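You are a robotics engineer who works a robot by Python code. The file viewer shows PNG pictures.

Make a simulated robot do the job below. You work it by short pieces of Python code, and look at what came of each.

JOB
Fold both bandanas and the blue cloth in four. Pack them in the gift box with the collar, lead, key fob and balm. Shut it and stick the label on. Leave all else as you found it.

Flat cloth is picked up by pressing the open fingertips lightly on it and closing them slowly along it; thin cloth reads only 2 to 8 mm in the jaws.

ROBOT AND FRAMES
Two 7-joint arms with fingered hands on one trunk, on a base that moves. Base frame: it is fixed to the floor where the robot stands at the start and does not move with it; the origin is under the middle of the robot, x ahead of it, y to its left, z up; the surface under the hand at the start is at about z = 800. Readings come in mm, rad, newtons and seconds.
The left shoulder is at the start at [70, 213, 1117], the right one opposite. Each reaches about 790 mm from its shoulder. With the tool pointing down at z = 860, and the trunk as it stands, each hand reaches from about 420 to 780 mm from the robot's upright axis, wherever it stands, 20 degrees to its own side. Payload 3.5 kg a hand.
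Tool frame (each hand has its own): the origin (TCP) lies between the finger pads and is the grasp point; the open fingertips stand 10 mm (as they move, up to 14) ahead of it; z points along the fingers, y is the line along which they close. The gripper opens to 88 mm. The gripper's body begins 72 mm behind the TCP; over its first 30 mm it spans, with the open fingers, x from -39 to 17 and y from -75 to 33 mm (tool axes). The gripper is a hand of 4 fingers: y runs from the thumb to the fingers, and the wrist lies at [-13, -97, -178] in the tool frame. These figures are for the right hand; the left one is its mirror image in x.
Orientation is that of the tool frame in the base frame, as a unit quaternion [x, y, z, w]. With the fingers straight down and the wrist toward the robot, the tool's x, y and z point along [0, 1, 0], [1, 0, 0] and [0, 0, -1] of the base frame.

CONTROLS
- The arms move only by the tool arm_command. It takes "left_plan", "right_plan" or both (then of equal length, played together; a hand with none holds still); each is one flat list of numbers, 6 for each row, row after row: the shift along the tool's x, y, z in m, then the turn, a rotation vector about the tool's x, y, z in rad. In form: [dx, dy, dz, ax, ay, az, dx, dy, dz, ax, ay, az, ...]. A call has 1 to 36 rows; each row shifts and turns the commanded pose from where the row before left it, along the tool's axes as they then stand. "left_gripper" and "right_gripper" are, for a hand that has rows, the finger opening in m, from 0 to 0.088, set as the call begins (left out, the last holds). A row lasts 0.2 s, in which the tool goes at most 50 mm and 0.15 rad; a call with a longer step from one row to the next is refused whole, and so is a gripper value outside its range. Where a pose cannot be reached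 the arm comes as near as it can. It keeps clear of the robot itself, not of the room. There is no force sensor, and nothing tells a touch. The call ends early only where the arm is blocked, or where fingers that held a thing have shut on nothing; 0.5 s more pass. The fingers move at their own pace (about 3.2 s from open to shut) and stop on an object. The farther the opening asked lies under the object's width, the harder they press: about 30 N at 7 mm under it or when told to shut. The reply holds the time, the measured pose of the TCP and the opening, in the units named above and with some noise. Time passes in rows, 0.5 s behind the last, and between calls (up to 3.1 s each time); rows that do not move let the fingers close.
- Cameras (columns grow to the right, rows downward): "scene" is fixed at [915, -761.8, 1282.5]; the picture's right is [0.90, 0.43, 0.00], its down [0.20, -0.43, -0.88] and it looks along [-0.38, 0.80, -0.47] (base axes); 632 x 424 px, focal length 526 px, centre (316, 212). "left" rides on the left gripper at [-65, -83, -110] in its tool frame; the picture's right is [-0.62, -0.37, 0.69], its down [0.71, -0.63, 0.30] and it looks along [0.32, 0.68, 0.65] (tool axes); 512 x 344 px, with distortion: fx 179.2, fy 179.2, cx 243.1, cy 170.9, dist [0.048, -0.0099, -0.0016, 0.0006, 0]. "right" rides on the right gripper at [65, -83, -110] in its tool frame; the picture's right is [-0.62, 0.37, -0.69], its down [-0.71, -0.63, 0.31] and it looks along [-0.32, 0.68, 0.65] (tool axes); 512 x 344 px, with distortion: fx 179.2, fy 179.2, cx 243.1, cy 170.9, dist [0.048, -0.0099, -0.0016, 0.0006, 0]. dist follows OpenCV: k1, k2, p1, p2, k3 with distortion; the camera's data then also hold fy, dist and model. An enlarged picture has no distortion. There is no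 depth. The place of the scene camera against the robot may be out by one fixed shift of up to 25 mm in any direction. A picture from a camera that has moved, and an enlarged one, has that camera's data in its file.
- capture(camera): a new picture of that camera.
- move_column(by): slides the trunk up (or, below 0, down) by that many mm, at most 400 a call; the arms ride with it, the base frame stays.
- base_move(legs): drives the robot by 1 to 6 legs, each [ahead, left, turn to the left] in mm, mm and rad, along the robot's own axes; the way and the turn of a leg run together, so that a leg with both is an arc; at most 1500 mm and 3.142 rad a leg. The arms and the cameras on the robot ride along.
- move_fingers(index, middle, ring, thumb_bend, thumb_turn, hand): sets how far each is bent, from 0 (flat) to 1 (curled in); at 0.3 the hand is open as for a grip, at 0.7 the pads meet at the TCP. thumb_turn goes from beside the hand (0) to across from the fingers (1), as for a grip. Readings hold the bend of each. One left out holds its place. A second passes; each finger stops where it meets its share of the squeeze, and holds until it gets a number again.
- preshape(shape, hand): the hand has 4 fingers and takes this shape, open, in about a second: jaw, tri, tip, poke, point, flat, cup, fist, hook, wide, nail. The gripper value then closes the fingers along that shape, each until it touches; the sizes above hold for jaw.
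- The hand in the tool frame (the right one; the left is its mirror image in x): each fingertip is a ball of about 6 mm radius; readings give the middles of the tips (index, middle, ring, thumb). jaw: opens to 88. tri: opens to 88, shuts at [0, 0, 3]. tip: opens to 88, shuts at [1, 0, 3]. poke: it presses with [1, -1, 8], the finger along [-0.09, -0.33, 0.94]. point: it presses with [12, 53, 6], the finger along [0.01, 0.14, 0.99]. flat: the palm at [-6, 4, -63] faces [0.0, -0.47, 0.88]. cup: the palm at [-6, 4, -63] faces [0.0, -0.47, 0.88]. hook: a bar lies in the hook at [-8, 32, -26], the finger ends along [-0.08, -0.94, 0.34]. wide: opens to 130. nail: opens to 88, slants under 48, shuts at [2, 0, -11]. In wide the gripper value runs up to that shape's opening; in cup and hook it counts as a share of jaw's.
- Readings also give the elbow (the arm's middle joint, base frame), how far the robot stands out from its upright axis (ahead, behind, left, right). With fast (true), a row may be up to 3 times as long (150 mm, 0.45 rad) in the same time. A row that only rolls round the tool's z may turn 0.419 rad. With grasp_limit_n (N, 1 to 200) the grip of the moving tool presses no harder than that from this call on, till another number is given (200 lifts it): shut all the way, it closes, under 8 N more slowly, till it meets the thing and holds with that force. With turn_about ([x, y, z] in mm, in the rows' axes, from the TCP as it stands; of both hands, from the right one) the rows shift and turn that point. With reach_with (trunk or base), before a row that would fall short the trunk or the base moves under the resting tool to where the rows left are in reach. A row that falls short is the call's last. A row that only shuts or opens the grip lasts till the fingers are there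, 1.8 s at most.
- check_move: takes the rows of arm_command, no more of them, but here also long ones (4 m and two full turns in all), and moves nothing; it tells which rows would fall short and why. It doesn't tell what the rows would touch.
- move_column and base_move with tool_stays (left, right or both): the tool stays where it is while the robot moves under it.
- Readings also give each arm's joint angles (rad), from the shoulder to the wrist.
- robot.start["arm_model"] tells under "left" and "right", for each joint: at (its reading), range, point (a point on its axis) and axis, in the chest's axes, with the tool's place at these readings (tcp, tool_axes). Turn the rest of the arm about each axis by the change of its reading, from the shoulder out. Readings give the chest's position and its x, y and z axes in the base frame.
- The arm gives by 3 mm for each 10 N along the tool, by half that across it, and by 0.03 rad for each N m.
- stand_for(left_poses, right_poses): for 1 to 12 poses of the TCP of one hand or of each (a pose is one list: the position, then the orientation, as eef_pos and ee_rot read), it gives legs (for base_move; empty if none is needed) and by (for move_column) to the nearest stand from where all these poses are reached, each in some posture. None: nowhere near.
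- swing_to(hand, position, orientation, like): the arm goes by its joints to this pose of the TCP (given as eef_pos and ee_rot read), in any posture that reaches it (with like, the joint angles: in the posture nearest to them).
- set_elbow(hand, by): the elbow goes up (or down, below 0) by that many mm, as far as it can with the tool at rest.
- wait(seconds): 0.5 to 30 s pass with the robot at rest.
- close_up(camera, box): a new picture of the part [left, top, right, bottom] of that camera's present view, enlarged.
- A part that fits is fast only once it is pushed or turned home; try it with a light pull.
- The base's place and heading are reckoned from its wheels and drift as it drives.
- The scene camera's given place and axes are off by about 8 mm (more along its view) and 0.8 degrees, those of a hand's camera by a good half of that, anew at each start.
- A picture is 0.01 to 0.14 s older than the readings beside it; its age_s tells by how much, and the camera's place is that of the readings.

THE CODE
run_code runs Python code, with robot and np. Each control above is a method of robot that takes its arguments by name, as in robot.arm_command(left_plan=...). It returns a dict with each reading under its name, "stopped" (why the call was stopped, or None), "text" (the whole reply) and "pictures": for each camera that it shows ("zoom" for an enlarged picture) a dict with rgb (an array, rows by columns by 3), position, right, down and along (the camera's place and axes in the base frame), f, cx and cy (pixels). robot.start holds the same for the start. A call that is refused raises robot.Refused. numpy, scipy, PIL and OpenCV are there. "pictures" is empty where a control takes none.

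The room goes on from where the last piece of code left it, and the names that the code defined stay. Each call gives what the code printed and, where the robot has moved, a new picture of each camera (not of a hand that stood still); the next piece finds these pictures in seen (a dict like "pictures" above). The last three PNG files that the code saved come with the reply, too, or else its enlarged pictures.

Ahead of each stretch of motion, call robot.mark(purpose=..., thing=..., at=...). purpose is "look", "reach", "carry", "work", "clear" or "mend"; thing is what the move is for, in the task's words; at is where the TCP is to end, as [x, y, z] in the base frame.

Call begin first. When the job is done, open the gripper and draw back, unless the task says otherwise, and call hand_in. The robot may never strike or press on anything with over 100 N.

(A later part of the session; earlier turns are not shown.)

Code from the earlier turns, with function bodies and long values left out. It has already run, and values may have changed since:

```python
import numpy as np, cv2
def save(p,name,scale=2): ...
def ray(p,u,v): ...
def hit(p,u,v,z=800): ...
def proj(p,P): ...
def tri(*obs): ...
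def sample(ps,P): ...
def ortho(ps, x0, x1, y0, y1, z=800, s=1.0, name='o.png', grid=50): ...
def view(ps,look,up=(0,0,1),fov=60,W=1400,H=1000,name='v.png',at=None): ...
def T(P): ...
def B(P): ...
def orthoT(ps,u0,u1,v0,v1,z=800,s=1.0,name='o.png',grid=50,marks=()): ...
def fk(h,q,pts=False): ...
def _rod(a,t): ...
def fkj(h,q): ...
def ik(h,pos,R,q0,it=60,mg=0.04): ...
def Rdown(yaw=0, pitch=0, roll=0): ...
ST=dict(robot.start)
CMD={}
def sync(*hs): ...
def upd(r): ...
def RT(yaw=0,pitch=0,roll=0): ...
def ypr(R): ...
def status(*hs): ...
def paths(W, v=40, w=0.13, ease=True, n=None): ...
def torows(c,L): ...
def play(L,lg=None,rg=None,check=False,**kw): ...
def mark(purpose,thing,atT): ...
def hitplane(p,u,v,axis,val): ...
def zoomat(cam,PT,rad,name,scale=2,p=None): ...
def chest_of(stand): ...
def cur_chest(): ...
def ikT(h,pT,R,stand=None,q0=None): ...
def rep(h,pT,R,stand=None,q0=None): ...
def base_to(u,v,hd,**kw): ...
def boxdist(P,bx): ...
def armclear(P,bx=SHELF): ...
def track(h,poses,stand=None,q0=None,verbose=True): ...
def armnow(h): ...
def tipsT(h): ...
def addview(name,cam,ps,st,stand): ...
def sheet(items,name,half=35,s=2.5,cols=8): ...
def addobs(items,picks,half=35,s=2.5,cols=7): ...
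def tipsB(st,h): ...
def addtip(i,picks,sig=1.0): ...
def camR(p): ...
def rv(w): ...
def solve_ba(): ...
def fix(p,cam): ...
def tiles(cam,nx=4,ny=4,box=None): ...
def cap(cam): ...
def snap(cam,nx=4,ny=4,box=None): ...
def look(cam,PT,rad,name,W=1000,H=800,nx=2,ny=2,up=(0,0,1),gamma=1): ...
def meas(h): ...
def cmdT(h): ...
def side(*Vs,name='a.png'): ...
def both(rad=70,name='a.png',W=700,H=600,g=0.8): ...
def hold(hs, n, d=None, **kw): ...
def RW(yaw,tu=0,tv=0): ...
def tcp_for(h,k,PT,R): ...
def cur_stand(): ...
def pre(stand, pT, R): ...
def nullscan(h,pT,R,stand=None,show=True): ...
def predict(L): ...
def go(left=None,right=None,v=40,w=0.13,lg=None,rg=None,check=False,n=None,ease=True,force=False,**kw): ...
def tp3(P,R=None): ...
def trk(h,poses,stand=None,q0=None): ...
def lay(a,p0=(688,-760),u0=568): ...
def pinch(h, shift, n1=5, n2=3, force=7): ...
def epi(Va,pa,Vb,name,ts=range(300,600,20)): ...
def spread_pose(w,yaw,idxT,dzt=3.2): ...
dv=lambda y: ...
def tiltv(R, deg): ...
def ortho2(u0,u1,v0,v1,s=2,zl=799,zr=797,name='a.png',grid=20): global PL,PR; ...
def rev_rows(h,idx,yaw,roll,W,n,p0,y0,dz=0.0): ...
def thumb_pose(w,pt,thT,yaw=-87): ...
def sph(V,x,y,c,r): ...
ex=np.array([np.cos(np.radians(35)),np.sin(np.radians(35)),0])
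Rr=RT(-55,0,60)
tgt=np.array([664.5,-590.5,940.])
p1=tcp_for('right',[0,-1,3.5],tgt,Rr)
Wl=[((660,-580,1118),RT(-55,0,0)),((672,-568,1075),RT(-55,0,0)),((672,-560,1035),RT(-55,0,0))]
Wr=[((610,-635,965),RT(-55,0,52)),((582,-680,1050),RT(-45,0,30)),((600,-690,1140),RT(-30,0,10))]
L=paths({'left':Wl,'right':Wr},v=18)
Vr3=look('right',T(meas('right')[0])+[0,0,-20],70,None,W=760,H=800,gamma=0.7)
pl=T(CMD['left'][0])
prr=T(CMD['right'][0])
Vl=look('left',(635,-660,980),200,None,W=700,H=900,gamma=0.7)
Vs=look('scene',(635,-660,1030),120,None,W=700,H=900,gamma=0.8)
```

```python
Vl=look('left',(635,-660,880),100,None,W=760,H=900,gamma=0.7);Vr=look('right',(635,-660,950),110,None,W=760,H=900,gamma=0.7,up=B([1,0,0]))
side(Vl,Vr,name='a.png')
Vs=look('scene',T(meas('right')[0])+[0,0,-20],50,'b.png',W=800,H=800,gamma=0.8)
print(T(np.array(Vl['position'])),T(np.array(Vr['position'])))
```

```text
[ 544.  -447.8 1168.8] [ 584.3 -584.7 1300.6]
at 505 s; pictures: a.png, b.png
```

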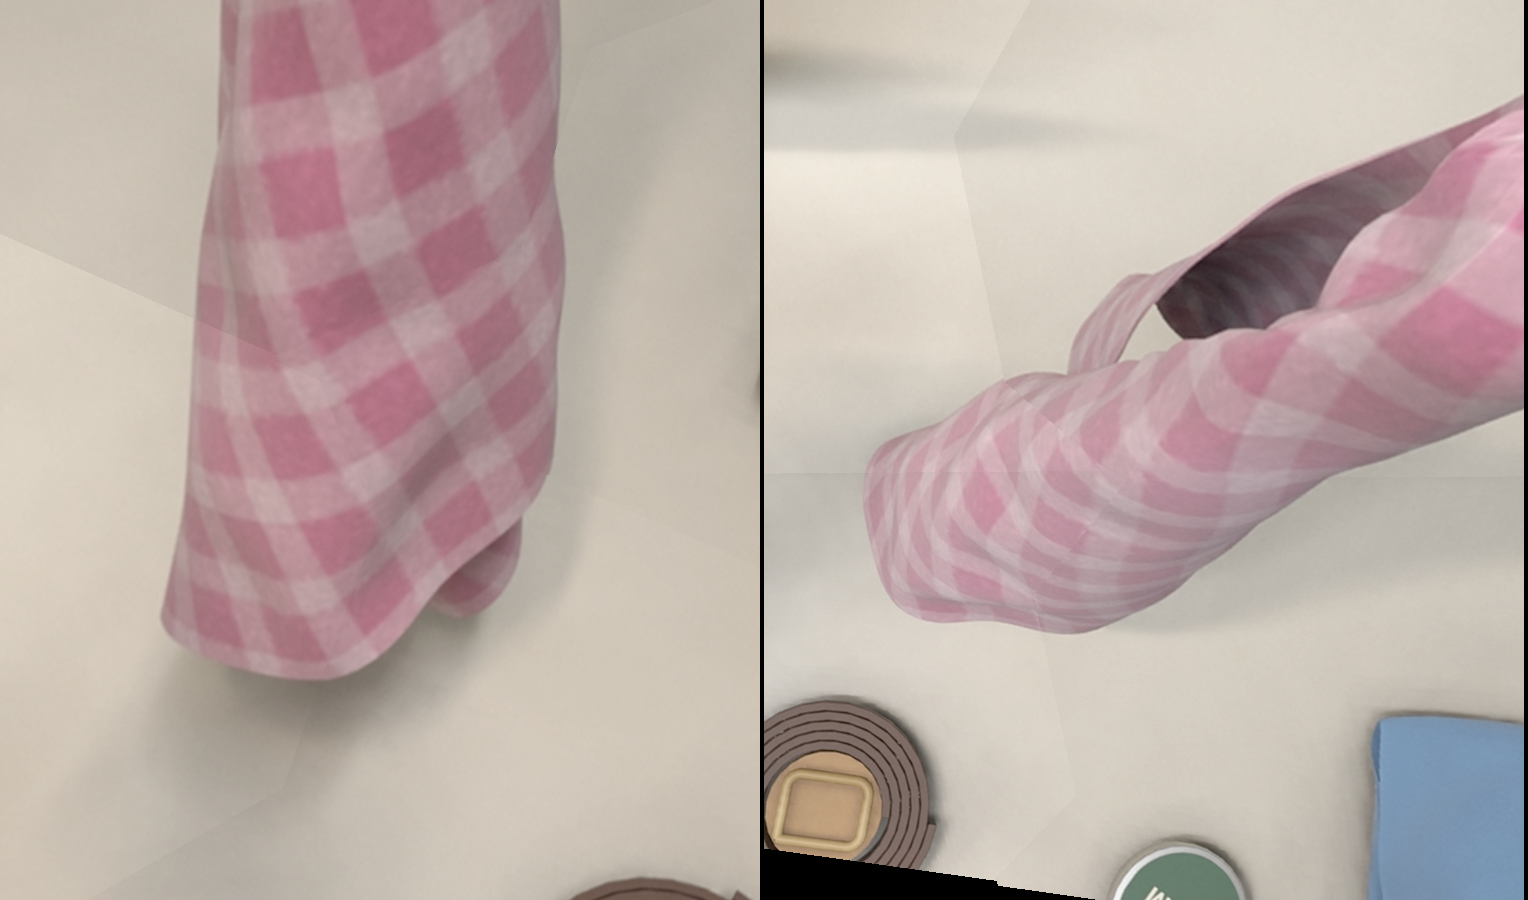

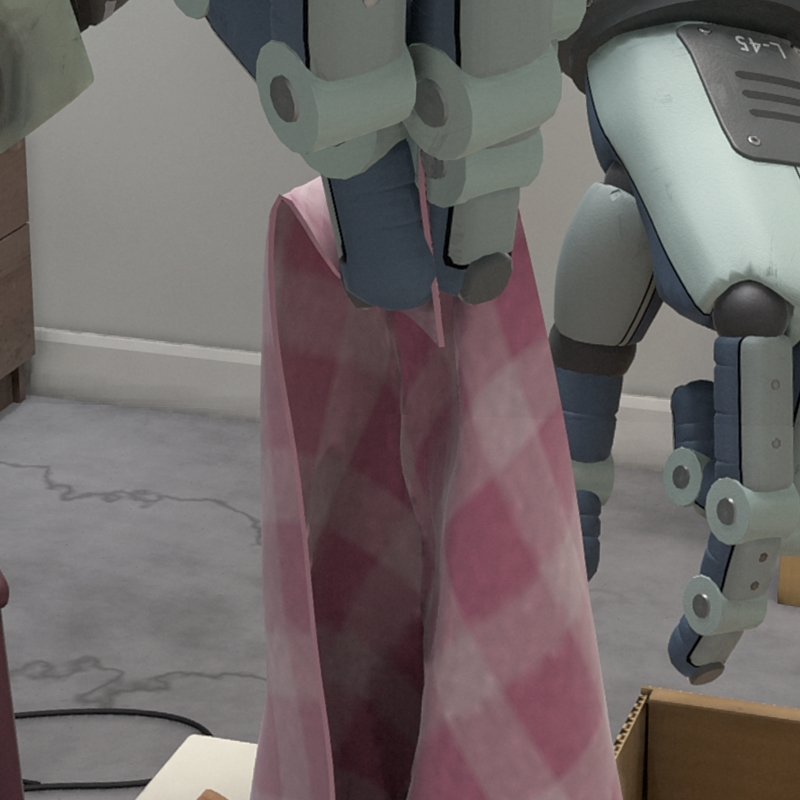

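```python
Wr=[((640,-612,1232),RT(-30,0,10))];Wl=[((615,-440,1040),RT(-40,0,-22))]
trk('right',Wr);trk('left',Wl)
go(left=Wl,right=Wr,v=10,rg=0,grasp_limit_n=7)
hold(['left'],8)
status()
Vl=look('left',(640,-612,950),120,None,W=700,H=900,gamma=0.7);Vs=look('scene',(640,-612,1010),110,None,W=760,H=900,gamma=0.8)
side(Vl,Vs,name='a.png')
```

```text
r [ 640 -612 1232] [-30.  -0.  10.] OK q 2.81 -0.19 0.88 1.14 0.90 -0.86 0.05 elb [ 268. -653. 1364.] j5 [ 470. -568. 1409.] {'shelf': 156, 'wing': 309, 'lid': 286} cam [ 591. -532. 1352.]
   l [ 615 -440 1040] [-40.   0. -22.] OK q 2.85 1.26 0.80 2.30 0.97 -0.31 -0.50 elb [ 489.  -67. 1197.] j5 [ 552. -276. 1245.] {'shelf': 494, 'wing': 169, 'lid': 154} cam [ 539. -401. 1166.]
left T [ 614.3 -440.4 1041.1] ypr [-39.8  -0.  -22.3] w 36.0 err [-0.7 -0.4  1.1] elb [ 496.1  -69.3 1180.9] q [2.68, 1.31, 1.03, 2.31, 1.06, -0.3, -0.5]
right T [ 640.6 -610.8 1231.9] ypr [-29.7   0.    9.8] w 0.0 err [ 0.6  1.2 -0.1] elb [ 268.2 -652.  1363. ] q [2.81, -0.2, 0.87, 1.12, 0.89, -0.87, 0.05]
t 509.3 stopped None base T [ 165.3 -453.3] -26.4 chest z 1099.2
at 510 s; pictures: scene, right, left, a.png
```

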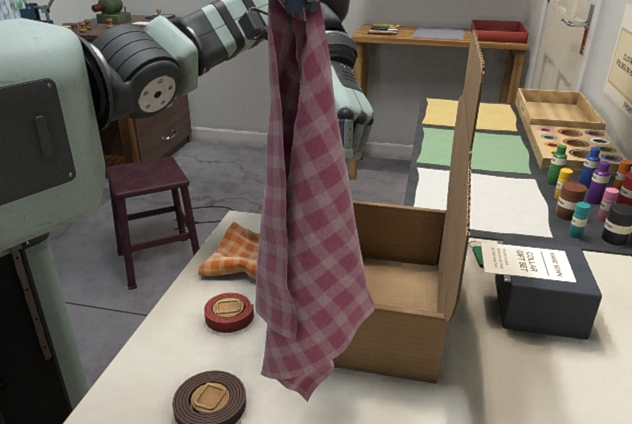

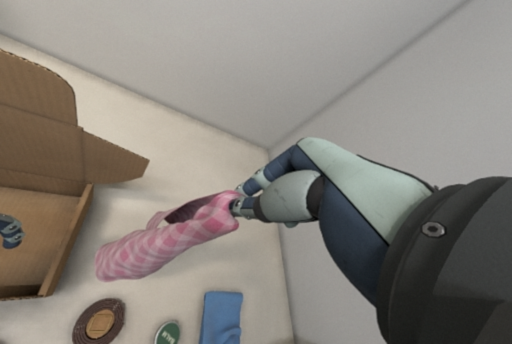

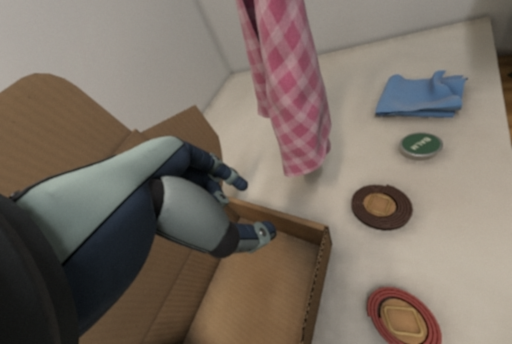

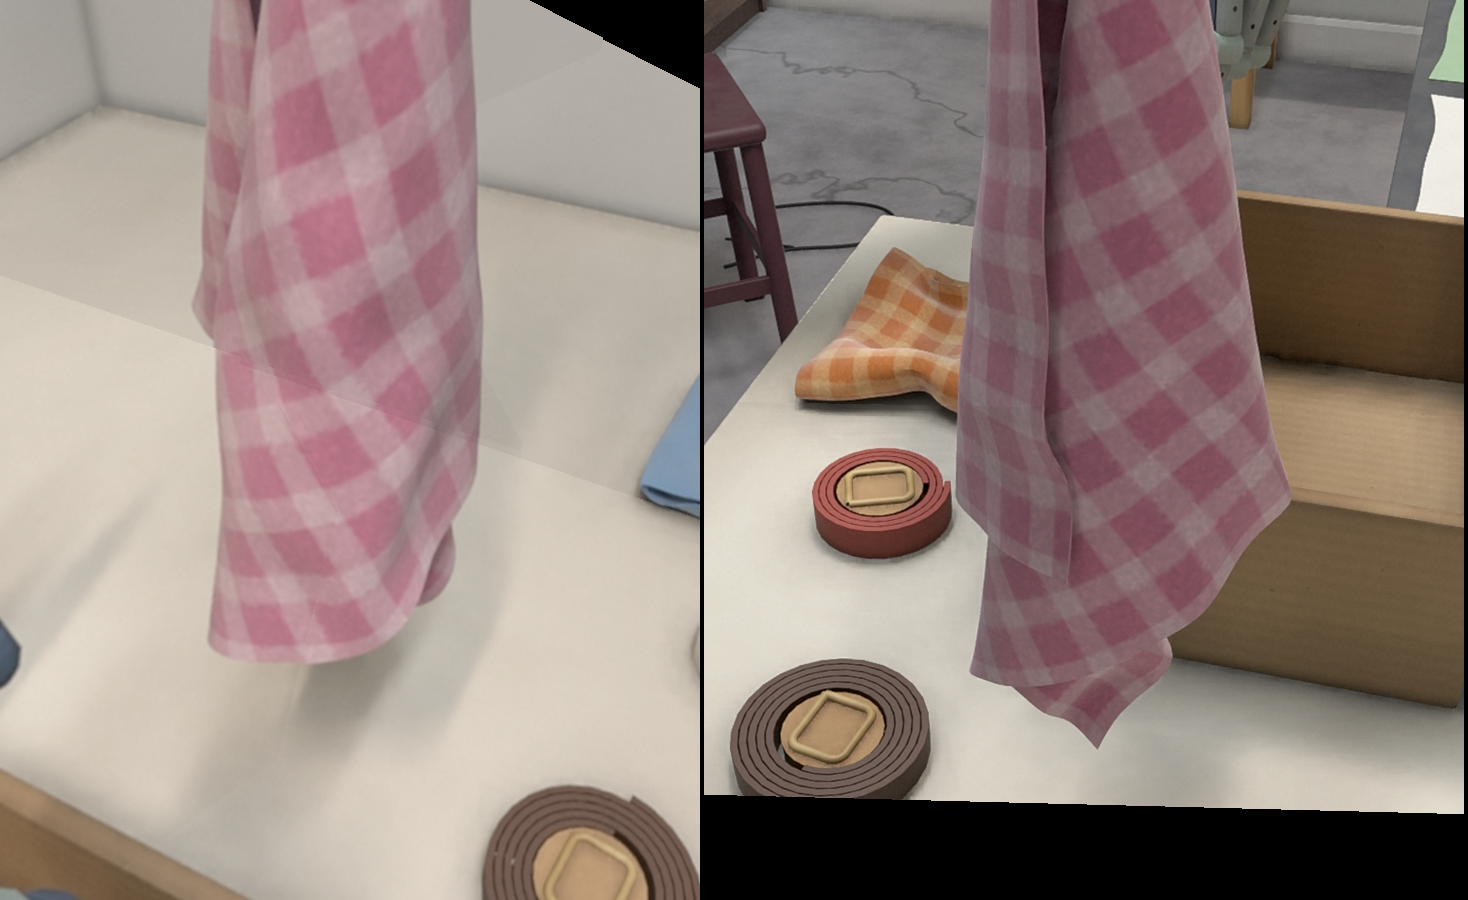

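```python
Wr=[((640,-630,1232),RT(48,0,4))]
trk('right',Wr)
go(right=Wr,w=0.11,rg=0,grasp_limit_n=7)
hold(['left'],10)
status()
Vl=look('left',(640,-600,960),100,None,W=700,H=900,gamma=0.7);Vs=look('scene',(640,-612,1010),110,None,W=760,H=900,gamma=0.8)
side(Vl,Vs,name='a.png')
```

```text
r [ 640 -630 1232] [48. -0.  4.] OK q 2.51 0.03 0.87 0.90 0.19 -1.30 -0.84 elb [ 312. -743. 1327.] j5 [ 522. -719. 1400.] {'shelf': 146, 'wing': 329, 'lid': 291} cam [ 542. -653. 1346.]
left T [ 614.3 -440.4 1041.1] ypr [-39.8  -0.  -22.3] w 36.0 err [-0.7 -0.4  1.1] elb [ 496.1  -69.3 1180.9] q [2.68, 1.32, 1.03, 2.31, 1.07, -0.3, -0.5]
right T [ 640.3 -629.  1232. ] ypr [48.1 -0.   4.1] w 0.0 err [ 0.3  1.  -0. ] elb [ 311.5 -744.  1327. ] q [2.51, 0.02, 0.86, 0.89, 0.15, -1.31, -0.81]
t 515.3 stopped None base T [ 165.3 -453.3] -26.4 chest z 1099.2
at 516 s; pictures: scene, right, a.png
```

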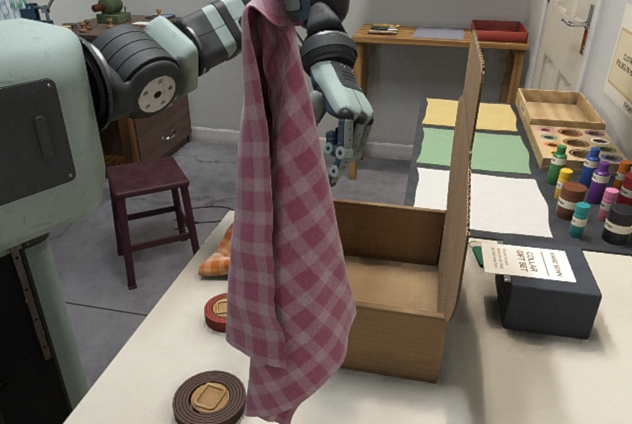

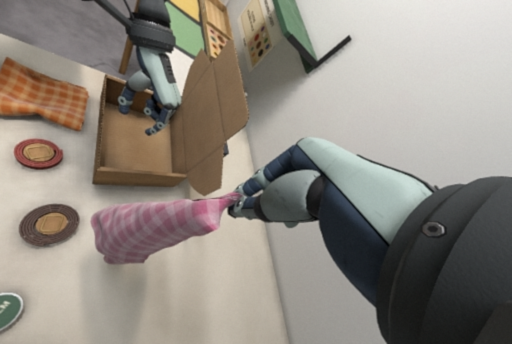

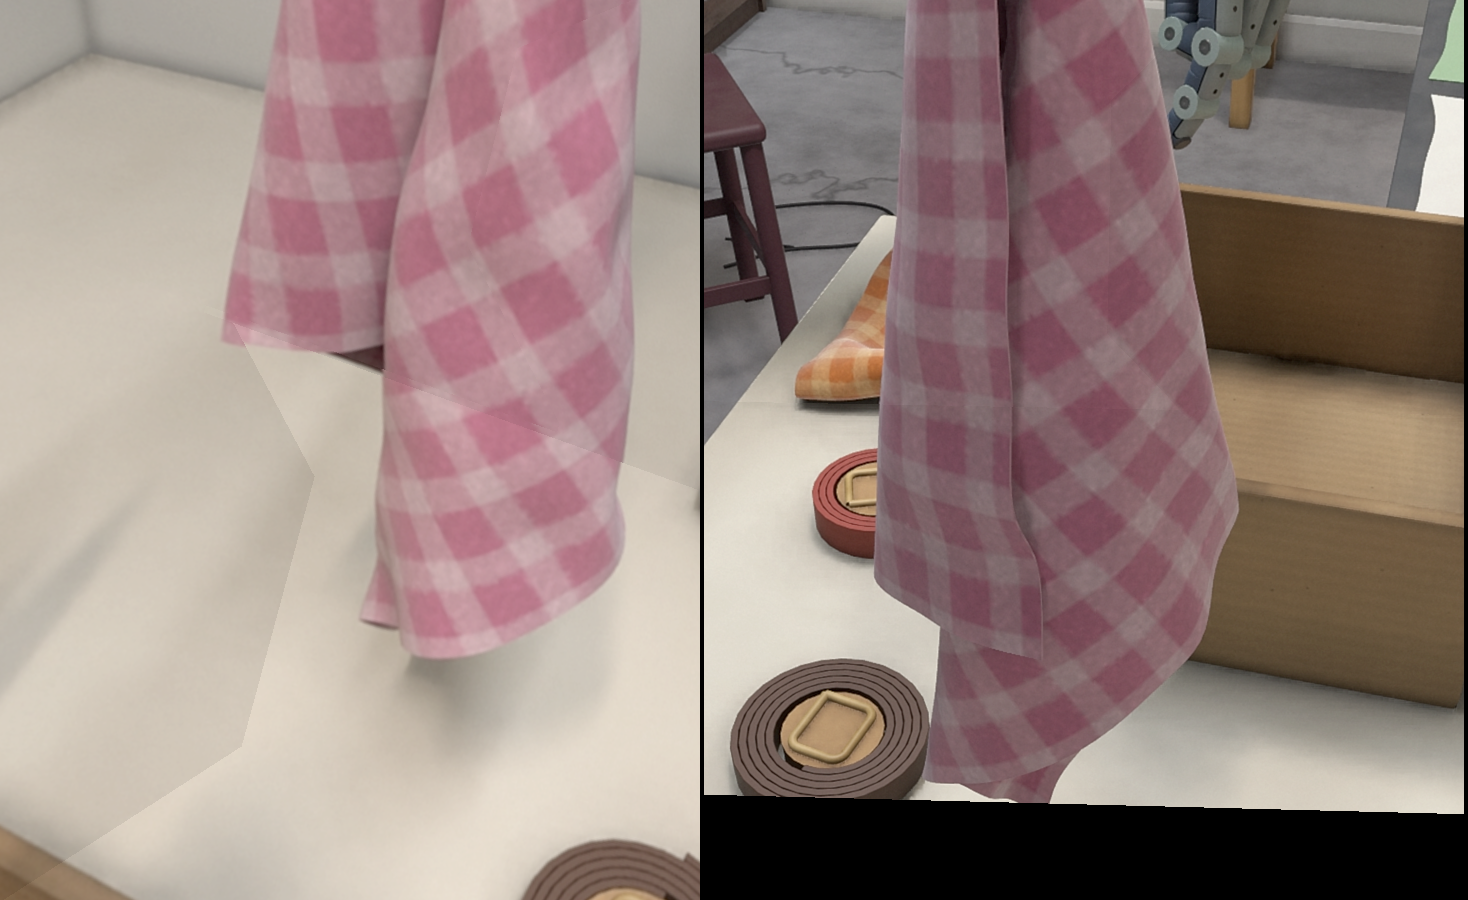

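```python
Vr=look('right',(630,-640,960),95,'a.png',W=1000,H=900,gamma=0.6,up=B([1,0,0]),nx=3,ny=3)
Vl=look('left',(655,-620,990),70,None,W=760,H=800,gamma=0.6);Vs=look('scene',(625,-660,975),60,None,W=760,H=800,gamma=0.7)
side(Vl,Vs,name='b.png')
```

```text
at 516 s; pictures: a.png, b.png
```

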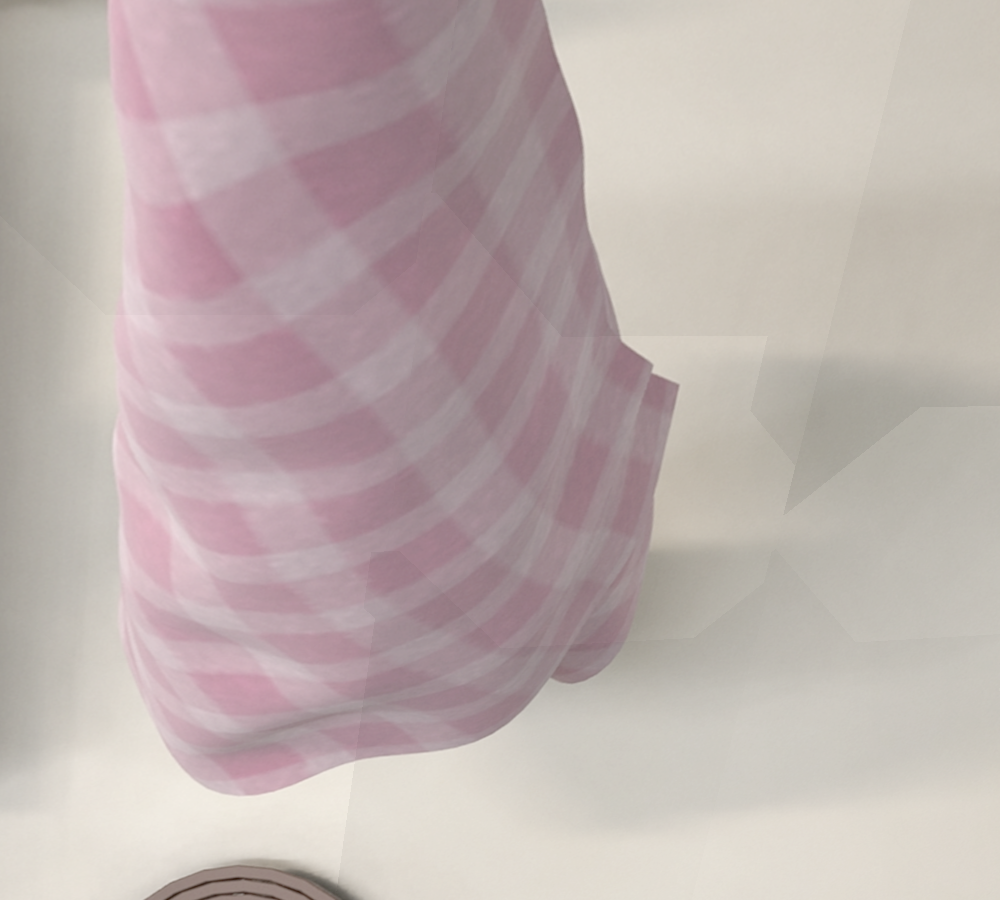

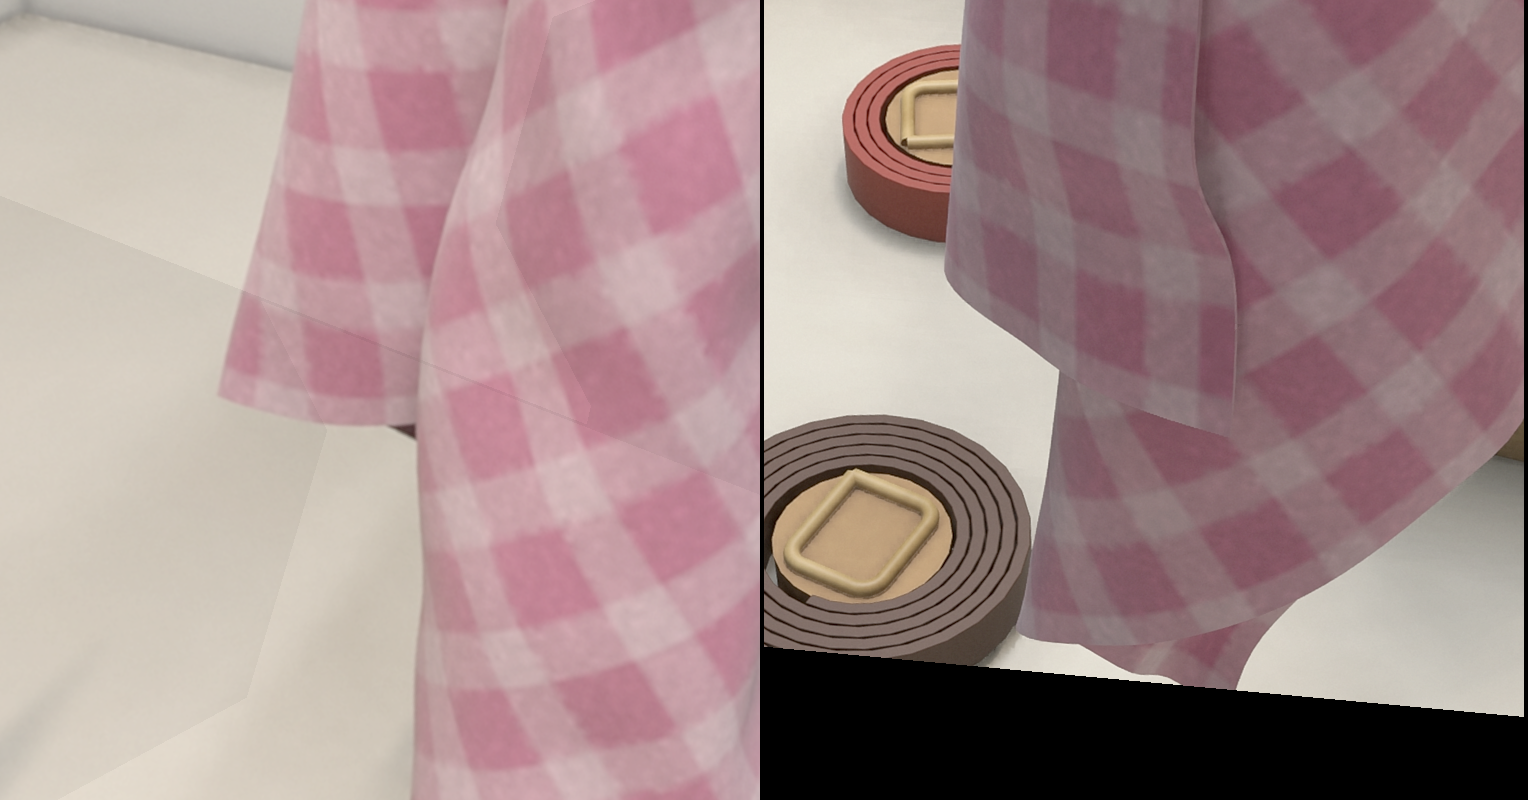

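```python
X,res=tri((Vr,679,385),(Vs,1231-764,437));print('K1',T(X),res)
X,res=tri((Vr,570,683),(Vs,1020-764,635));print('low flute',T(X),res)
Vl0=look('left',(640,-600,960),100,None,W=700,H=900,gamma=0.7);Vs0=look('scene',(640,-612,1010),110,None,W=760,H=900,gamma=0.8)
X,res=tri((Vl0,223,340),(Vs0,1238-704,500));print('K2 flute nose',T(X),res)
trk('right',[((600,-630,1232),RT(75,0,4)),((580,-630,1232),RT(100,0,4)),((580,-630,1232),RT(130,0,4))])
trk('left',[((665,-470,1030),RT(-75,0,-15))])
```

```text
K1 [ 639.8 -671.6  981.5] [3.2, 3.2]
low flute [ 595.  -651.3  896.8] [2.7, 2.7]
K2 flute nose [ 681.4 -597.7  987.6] [2.7, 2.7]
   r [ 600 -630 1232] [75. -0.  4.] OK q 2.43 0.07 0.94 0.85 -0.03 -1.57 -1.02 elb [ 321. -761. 1314.] j5 [ 530. -743. 1390.] {'shelf': 139, 'wing': 331, 'lid': 308} cam [ 523. -695. 1346.]
   r [ 580 -630 1232] [100.  -0.   4.] OK q 2.30 -0.02 1.06 0.62 -0.15 -1.92 -1.20 elb [ 354. -745. 1286.] j5 [ 557. -738. 1378.] {'shelf': 139, 'wing': 329, 'lid': 307} cam [ 538. -722. 1346.]
   r [ 580 -630 1232] [130.  -0.   4.] NO 107/107 q 2.33 -0.01 1.06 0.66 0.22 -1.97 -1.92 elb [ 359. -781. 1261.] j5 [ 566. -758. 1342.] {'shelf': 121, 'wing': 324, 'lid': 301} cam [ 590. -730. 1346.]
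   l [ 665 -470 1030] [-75.  -0. -15.] OK q 2.45 1.01 0.94 1.84 0.84 -0.66 -1.23 elb [ 540. -134. 1223.] j5 [ 654. -325. 1245.] {'shelf': 531, 'wing': 92, 'lid': 66} cam [ 610. -399. 1153.]
at 516 s; pictures: 3121_zoom.png, 3122_zoom.png, 3123_zoom.png
```

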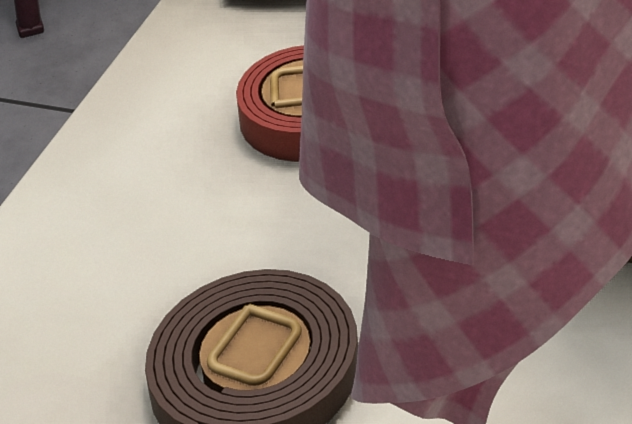

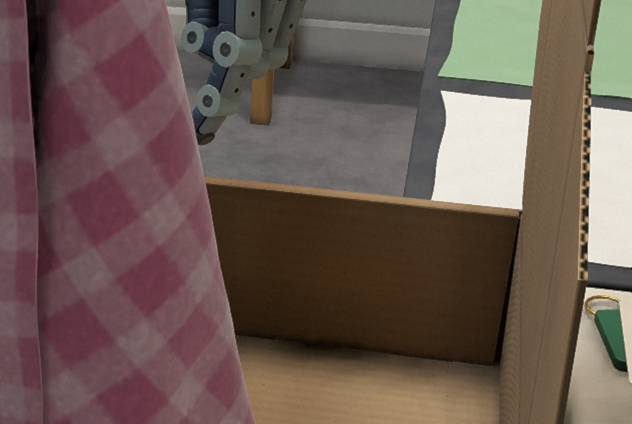

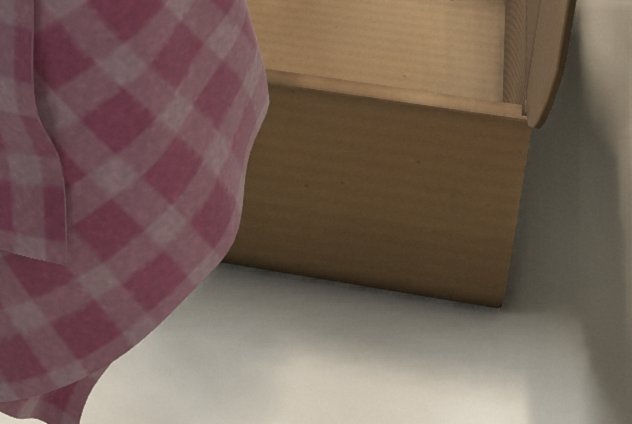

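```python
Wr=[((615,-640,1228),RT(75,0,4)),((590,-650,1222),RT(102,0,4))];Wl=[((635,-455,1035),RT(-50,0,-24)),((650,-470,1030),RT(-55,0,-25))]
trk('left',Wl)
go(left=Wl,right=Wr,v=12,w=0.1,rg=0,grasp_limit_n=7)
hold(['left'],12)
status()
Vl=look('left',(590,-640,965),100,None,W=700,H=900,gamma=0.7);Vs=look('scene',(590,-640,1020),100,None,W=760,H=900,gamma=0.8)
side(Vl,Vs,name='a.png')
Vr=look('right',(590,-650,960),95,'b.png',W=900,H=900,gamma=0.6,up=B([1,0,0]),nx=3,ny=3)
```

```text
l [ 635 -455 1035] [-50.  -0. -24.] OK q 2.56 1.24 0.99 2.12 0.92 -0.41 -0.73 elb [ 513.  -83. 1189.] j5 [ 599. -284. 1237.] {'shelf': 531, 'wing': 131, 'lid': 118} cam [ 570. -401. 1162.]
   l [ 650 -470 1030] [-55.  -0. -25.] OK q 2.48 1.16 0.97 2.01 0.83 -0.48 -0.82 elb [ 527. -101. 1198.] j5 [ 627. -298. 1230.] {'shelf': 535, 'wing': 106, 'lid': 93} cam [ 592. -409. 1157.]
left T [ 639.3 -460.1 1033.5] ypr [-51.3  -0.1 -24.1] w 36.0 err [-10.7   9.9   3.5] elb [ 513.2  -88.8 1192.1] q [2.55, 1.23, 0.98, 2.11, 0.9, -0.42, -0.75]
right T [ 612.2 -640.2 1227. ] ypr [77.8  0.   4.1] w 0.0 err [22.2  9.8  5. ] elb [ 378.2 -745.2 1254.1] q [2.17, -0.07, 1.09, 0.39, -0.74, -1.88, -0.38]
t 523.0 stopped None base T [ 165.3 -453.3] -26.4 chest z 1099.6
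at 524 s; pictures: scene, right, left, a.png, b.png
```

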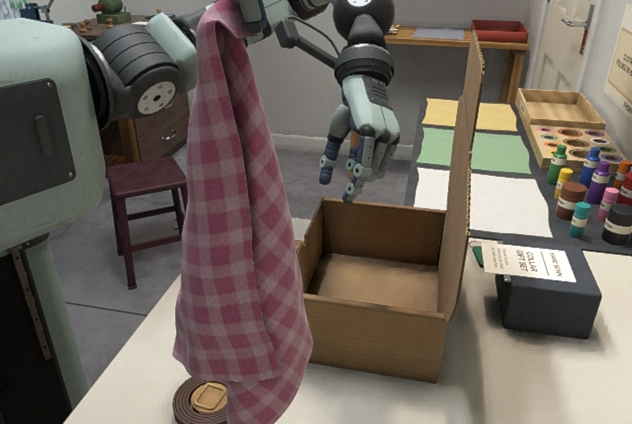

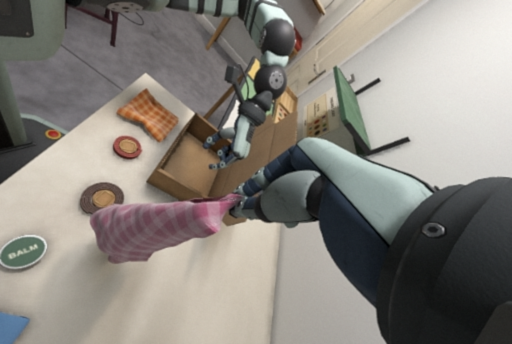

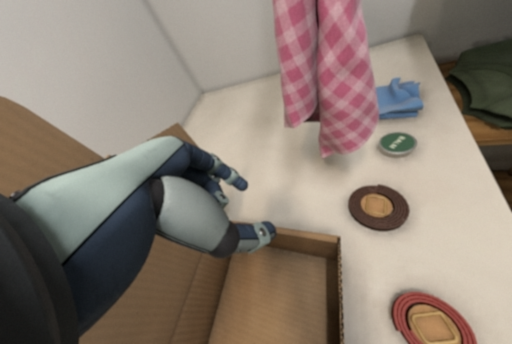

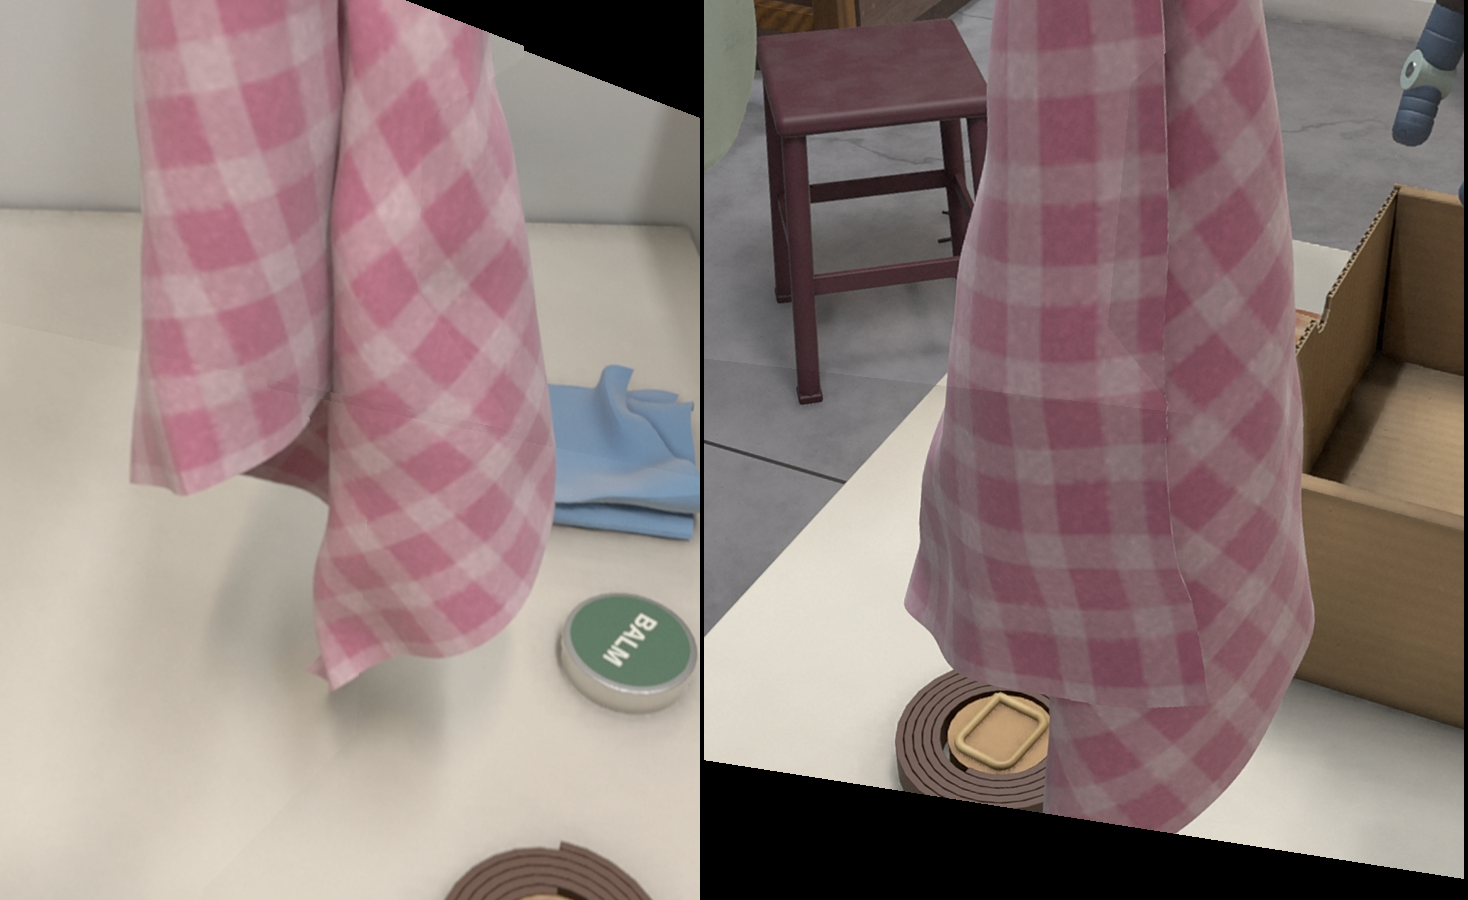

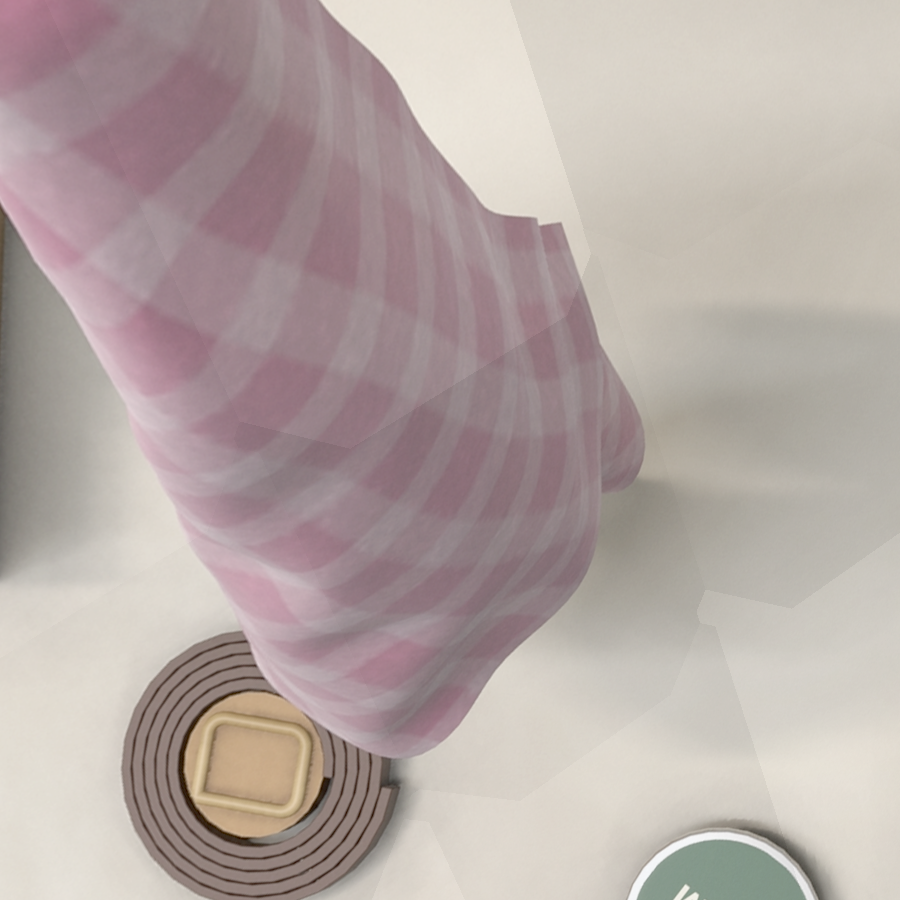

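```python
sync();status()
X,res=tri((Vr,560,223),(Vs,1207-704,706));K1=T(X);print('K1',K1,res)
X,res=tri((Vr,600,345),(Vs,1060-704,697));print('edge',T(X),res)
X,res=tri((Vl,185,494),(Vs,1313-704,620));print('nose',T(X),res)
for c in ((560,-640,985),(590,-700,985),(540,-580,985)):
  for yw,ro in ((-72,-50),(-55,-50),(-40,-50)):
    R=RT(yw,0,ro);trk('left',[(np.array(c)-70*T(R[:,2]),R),(c,R)])
  print()
```

```text
left T [ 639.3 -460.1 1033.5] ypr [-51.3  -0.1 -24.1] w 36.0 err [0. 0. 0.] elb [ 513.2  -88.8 1192.1] q [2.55, 1.23, 0.98, 2.11, 0.9, -0.42, -0.75]
right T [ 612.2 -640.2 1227. ] ypr [77.8  0.   4.1] w 0.0 err [0. 0. 0.] elb [ 378.2 -745.2 1254.1] q [2.17, -0.07, 1.09, 0.39, -0.74, -1.88, -0.38]
t 523.0 stopped None base T [ 165.3 -453.3] -26.4 chest z 1099.6
K1 [ 636.7 -673.6  974.6] [2.6, 2.6]
edge [ 606.1 -684.8  977.7] [2.7, 2.7]
nose [ 642.6 -619.3  963. ] [8.3, 8.3]
   l [ 611. -623. 1030.] [-72.  -0. -50.] OK q 2.01 0.75 1.14 1.64 0.32 -0.79 -0.57 elb [ 598. -225. 1187.] j5 [ 692. -427. 1166.] {'shelf': 433, 'wing': 59, 'lid': 45} cam [ 626. -531. 1150.]
   l [ 560 -640  985] [-72.  -0. -50.] OK q 1.93 0.74 1.14 1.83 0.27 -0.57 -0.57 elb [ 604. -228. 1170.] j5 [ 656. -441. 1124.] {'shelf': 386, 'wing': 61, 'lid': 51} cam [ 575. -548. 1105.]
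   l [ 604. -609. 1030.] [-55.  -0. -50.] OK q 2.11 0.92 1.09 1.94 0.33 -0.42 -0.38 elb [ 579. -173. 1190.] j5 [ 648. -385. 1166.] {'shelf': 434, 'wing': 103, 'lid': 95} cam [ 591. -517. 1150.]
   l [ 560 -640  985] [-55.  -0. -50.] OK q 2.01 0.84 1.08 2.06 0.25 -0.20 -0.38 elb [ 593. -199. 1177.] j5 [ 620. -415. 1125.] {'shelf': 383, 'wing': 107, 'lid': 101} cam [ 547. -548. 1105.]
   l [ 594. -599. 1030.] [-40.  -0. -50.] OK q 2.21 1.01 1.06 2.18 0.39 -0.09 -0.18 elb [ 563. -145. 1193.] j5 [ 602. -364. 1170.] {'shelf': 426, 'wing': 128, 'lid': 118} cam [ 558. -513. 1150.]
   l [ 560 -640  985] [-40.  -0. -50.] OK q 2.07 0.86 1.05 2.23 0.29 0.15 -0.17 elb [ 587. -191. 1187.] j5 [ 584. -407. 1129.] {'shelf': 373, 'wing': 150, 'lid': 150} cam [ 524. -554. 1105.]

   l [ 641. -683. 1030.] [-72.  -0. -50.] OK q 1.92 0.52 1.18 1.33 0.30 -0.87 -0.57 elb [ 608. -294. 1181.] j5 [ 717. -488. 1163.] {'shelf': 418, 'wing': 35, 'lid': 40} cam [ 656. -591. 1150.]
   l [ 590 -700  985] [-72.  -0. -50.] OK q 1.86 0.53 1.19 1.54 0.27 -0.65 -0.56 elb [ 612. -292. 1163.] j5 [ 681. -501. 1123.] {'shelf': 367, 'wing': 37, 'lid': 50} cam [ 605. -608. 1105.]
   l [ 634. -669. 1030.] [-55.  -0. -50.] OK q 2.01 0.71 1.15 1.69 0.30 -0.46 -0.37 elb [ 599. -236. 1191.] j5 [ 676. -445. 1165.] {'shelf': 410, 'wing': 74, 'lid': 71} cam [ 621. -577. 1150.]
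   l [ 590 -700  985] [-55.  -0. -50.] OK q 1.92 0.64 1.15 1.80 0.24 -0.26 -0.36 elb [ 608. -260. 1174.] j5 [ 646. -474. 1124.] {'shelf': 357, 'wing': 78, 'lid': 77} cam [ 577. -608. 1105.]
   l [ 624. -659. 1030.] [-40.  -0. -50.] OK q 2.10 0.80 1.11 1.95 0.34 -0.10 -0.17 elb [ 588. -207. 1201.] j5 [ 631. -424. 1170.] {'shelf': 396, 'wing': 115, 'lid': 113} cam [ 588. -573. 1150.]
   l [ 590 -700  985] [-40.  -0. -50.] OK q 1.99 0.66 1.11 1.98 0.27 0.09 -0.15 elb [ 603. -251. 1187.] j5 [ 610. -466. 1129.] {'shelf': 343, 'wing': 120, 'lid': 124} cam [ 554. -614. 1105.]

   l [ 591. -563. 1030.] [-72.  -0. -50.] OK q 2.11 0.95 1.08 1.84 0.37 -0.79 -0.62 elb [ 577. -166. 1185.] j5 [ 672. -368. 1167.] {'shelf': 465, 'wing': 75, 'lid': 64} cam [ 606. -471. 1150.]
   l [ 540 -580  985] [-72.  -0. -50.] OK q 2.02 0.95 1.07 2.03 0.30 -0.56 -0.61 elb [ 583. -169. 1170.] j5 [ 636. -381. 1126.] {'shelf': 421, 'wing': 78, 'lid': 70} cam [ 555. -488. 1105.]
   l [ 584. -549. 1030.] [-55.  -0. -50.] OK q 2.23 1.14 1.03 2.11 0.40 -0.46 -0.43 elb [ 549. -116. 1176.] j5 [ 625. -326. 1167.] {'shelf': 471, 'wing': 122, 'lid': 115} cam [ 571. -457. 1150.]
   l [ 540 -580  985] [-55.  -0. -50.] OK q 2.11 1.06 1.01 2.24 0.30 -0.22 -0.43 elb [ 567. -138. 1170.] j5 [ 599. -355. 1126.] {'shelf': 423, 'wing': 126, 'lid': 121} cam [ 527. -488. 1105.]
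   l [ 574. -539. 1030.] [-40.  -0. -50.] OK q 2.34 1.26 1.00 2.34 0.50 -0.16 -0.24 elb [ 527.  -87. 1166.] j5 [ 577. -305. 1169.] {'shelf': 469, 'wing': 131, 'lid': 120} cam [ 538. -453. 1150.]
   l [ 540 -580  985] [-40.  -0. -50.] OK q 2.18 1.09 0.97 2.42 0.34 0.12 -0.23 elb [ 558. -127. 1174.] j5 [ 562. -346. 1128.] {'shelf': 417, 'wing': 170, 'lid': 170} cam [ 504. -494. 1105.]
at 524 s; pictures: none, as the robot has not moved
```

```python
Rl=RT(-62,0,-48);ea=np.array([np.cos(np.radians(24)),np.sin(np.radians(24)),0])
K=K1+np.array([545-612.2,-630+640.2,0]);pre_=K+75*ea+[0,0,16]
Wr=[((565,-633,1227),RT(78,0,4)),((545,-630,1227),RT(78,0,4))];Wl=[((650,-530,1020),RT(-57,0,-36)),(pre_,Rl)]
trk('right',Wr);trk('left',Wl)
mark('mend','pink bandana, second corner',pre_)
go(left=Wl,right=Wr,v=13,rg=0,lg=30,grasp_limit_n=7)
hold(['left'],12)
status()
Vl=look('left',K+[0,0,10],60,None,W=700,H=800,gamma=0.7);Vs=look('scene',K+[20,0,20],60,None,W=760,H=800,gamma=0.8)
side(Vl,Vs,name='a.png')
Vr=look('right',K+[10,0,0],80,'b.png',W=900,H=800,gamma=0.6,up=B([1,0,0]),nx=3,ny=3)
```

```text
r [ 565 -633 1227] [78. -0.  4.] OK q 2.29 0.10 0.99 0.77 -1.13 -1.70 -0.02 elb [ 342. -782. 1283.] j5 [ 554. -783. 1353.] {'shelf': 126, 'wing': 330, 'lid': 314} cam [ 492. -702. 1341.]
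   r [ 545 -630 1227] [78. -0.  4.] OK q 2.36 0.14 0.91 0.88 -1.27 -1.61 0.09 elb [ 326. -787. 1297.] j5 [ 541. -785. 1358.] {'shelf': 126, 'wing': 350, 'lid': 333} cam [ 472. -699. 1341.]
   l [ 650 -530 1020] [-57.  -0. -36.] OK q 2.27 1.03 1.00 1.89 0.57 -0.54 -0.69 elb [ 556. -138. 1198.] j5 [ 660. -336. 1197.] {'shelf': 505, 'wing': 77, 'lid': 69} cam [ 615. -454. 1147.]
   l [ 638. -633.  991.] [-62.  -0. -48.] OK q 1.96 0.76 1.10 1.67 0.29 -0.58 -0.56 elb [ 601. -222. 1174.] j5 [ 692. -422. 1134.] {'shelf': 440, 'wing': 46, 'lid': 46} cam [ 633. -542. 1113.]
left {'shelf': 438, 'wing': 48, 'lid': 47} ik miss 0
Traceback (most recent call last):
  File "code245", line 6, in <module>
    go(left=Wl,right=Wr,v=13,rg=0,lg=30,grasp_limit_n=7)
    ~~^^^^^^^^^^^^^^^^^^^^^^^^^^^^^^^^^^^^^^^^^^^^^^^^^^
  File "code82", line 23, in go
    if (bad or worst>4) and not check and not force: raise RuntimeError('not moved: clearance or reach '+h)
                                                     ^^^^^^^^^^^^^^^^^^^^^^^^^^^^^^^^^^^^^^^^^^^^^^^^^^^^^^
RuntimeError: not moved: clearance or reach left
at 524 s; pictures: none, as the robot has not moved
```

```python
Rl=RT(-57,0,-46);ea=np.array([np.cos(np.radians(26)),np.sin(np.radians(26)),0])
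K=K1+np.array([525-612.2,-638+640.2,-7]);pre_=K+68*ea+[0,0,16]
Wr=[((550,-638,1222),RT(78,0,4)),((525,-638,1220),RT(78,0,4))];Wl=[((632,-535,1015),RT(-54,0,-35)),(pre_,Rl)]
trk('right',Wr);trk('left',Wl)
mark('mend','pink bandana, second corner',pre_)
go(left=Wl,right=Wr,v=13,rg=0,lg=30,grasp_limit_n=7)
hold(['left'],12)
status()
Vl=look('left',K+[0,0,10],60,None,W=700,H=800,gamma=0.7);Vs=look('scene',K+[20,0,20],60,None,W=760,H=800,gamma=0.8)
side(Vl,Vs,name='a.png')
Vr=look('right',K+[10,0,0],80,'b.png',W=900,H=800,gamma=0.6,up=B([1,0,0]),nx=3,ny=3)
```

```text
r [ 550 -638 1222] [78. -0.  4.] OK q 2.33 0.14 0.92 0.86 -1.27 -1.64 0.07 elb [ 329. -790. 1292.] j5 [ 545. -792. 1351.] {'shelf': 125, 'wing': 331, 'lid': 315} cam [ 477. -707. 1336.]
   r [ 525 -638 1220] [78. -0.  4.] OK q 2.45 0.17 0.74 0.99 -1.43 -1.48 0.14 elb [ 305. -790. 1314.] j5 [ 524. -799. 1358.] {'shelf': 125, 'wing': 356, 'lid': 344} cam [ 452. -707. 1334.]
   l [ 632 -535 1015] [-54.  -0. -35.] OK q 2.30 1.05 1.00 2.01 0.58 -0.42 -0.62 elb [ 552. -132. 1198.] j5 [ 638. -338. 1195.] {'shelf': 487, 'wing': 100, 'lid': 96} cam [ 591. -462. 1142.]
   l [ 611. -642.  984.] [-57.  -0. -46.] OK q 2.00 0.78 1.08 1.85 0.30 -0.36 -0.47 elb [ 597. -215. 1181.] j5 [ 658. -425. 1134.] {'shelf': 409, 'wing': 90, 'lid': 90} cam [ 594. -553. 1107.]
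left T [ 609.3 -641.3  984.9] ypr [-57.1  -0.1 -46.4] w 30.4 err [-1.3  0.3  1.3] elb [ 594.  -213.3 1181. ] q [2.0, 0.8, 1.09, 1.87, 0.3, -0.35, -0.47]
right T [ 524.9 -638.6 1219.6] ypr [78.1 -0.1  4.1] w 0.0 err [-0.1 -0.6 -0.4] elb [ 288.4 -791.3 1325.1] q [2.52, 0.18, 0.69, 1.08, -1.25, -1.43, -0.05]
t 530.8 stopped None base T [ 165.3 -453.3] -26.4 chest z 1099.7
at 531 s; pictures: scene, right, left, a.png, b.png
```

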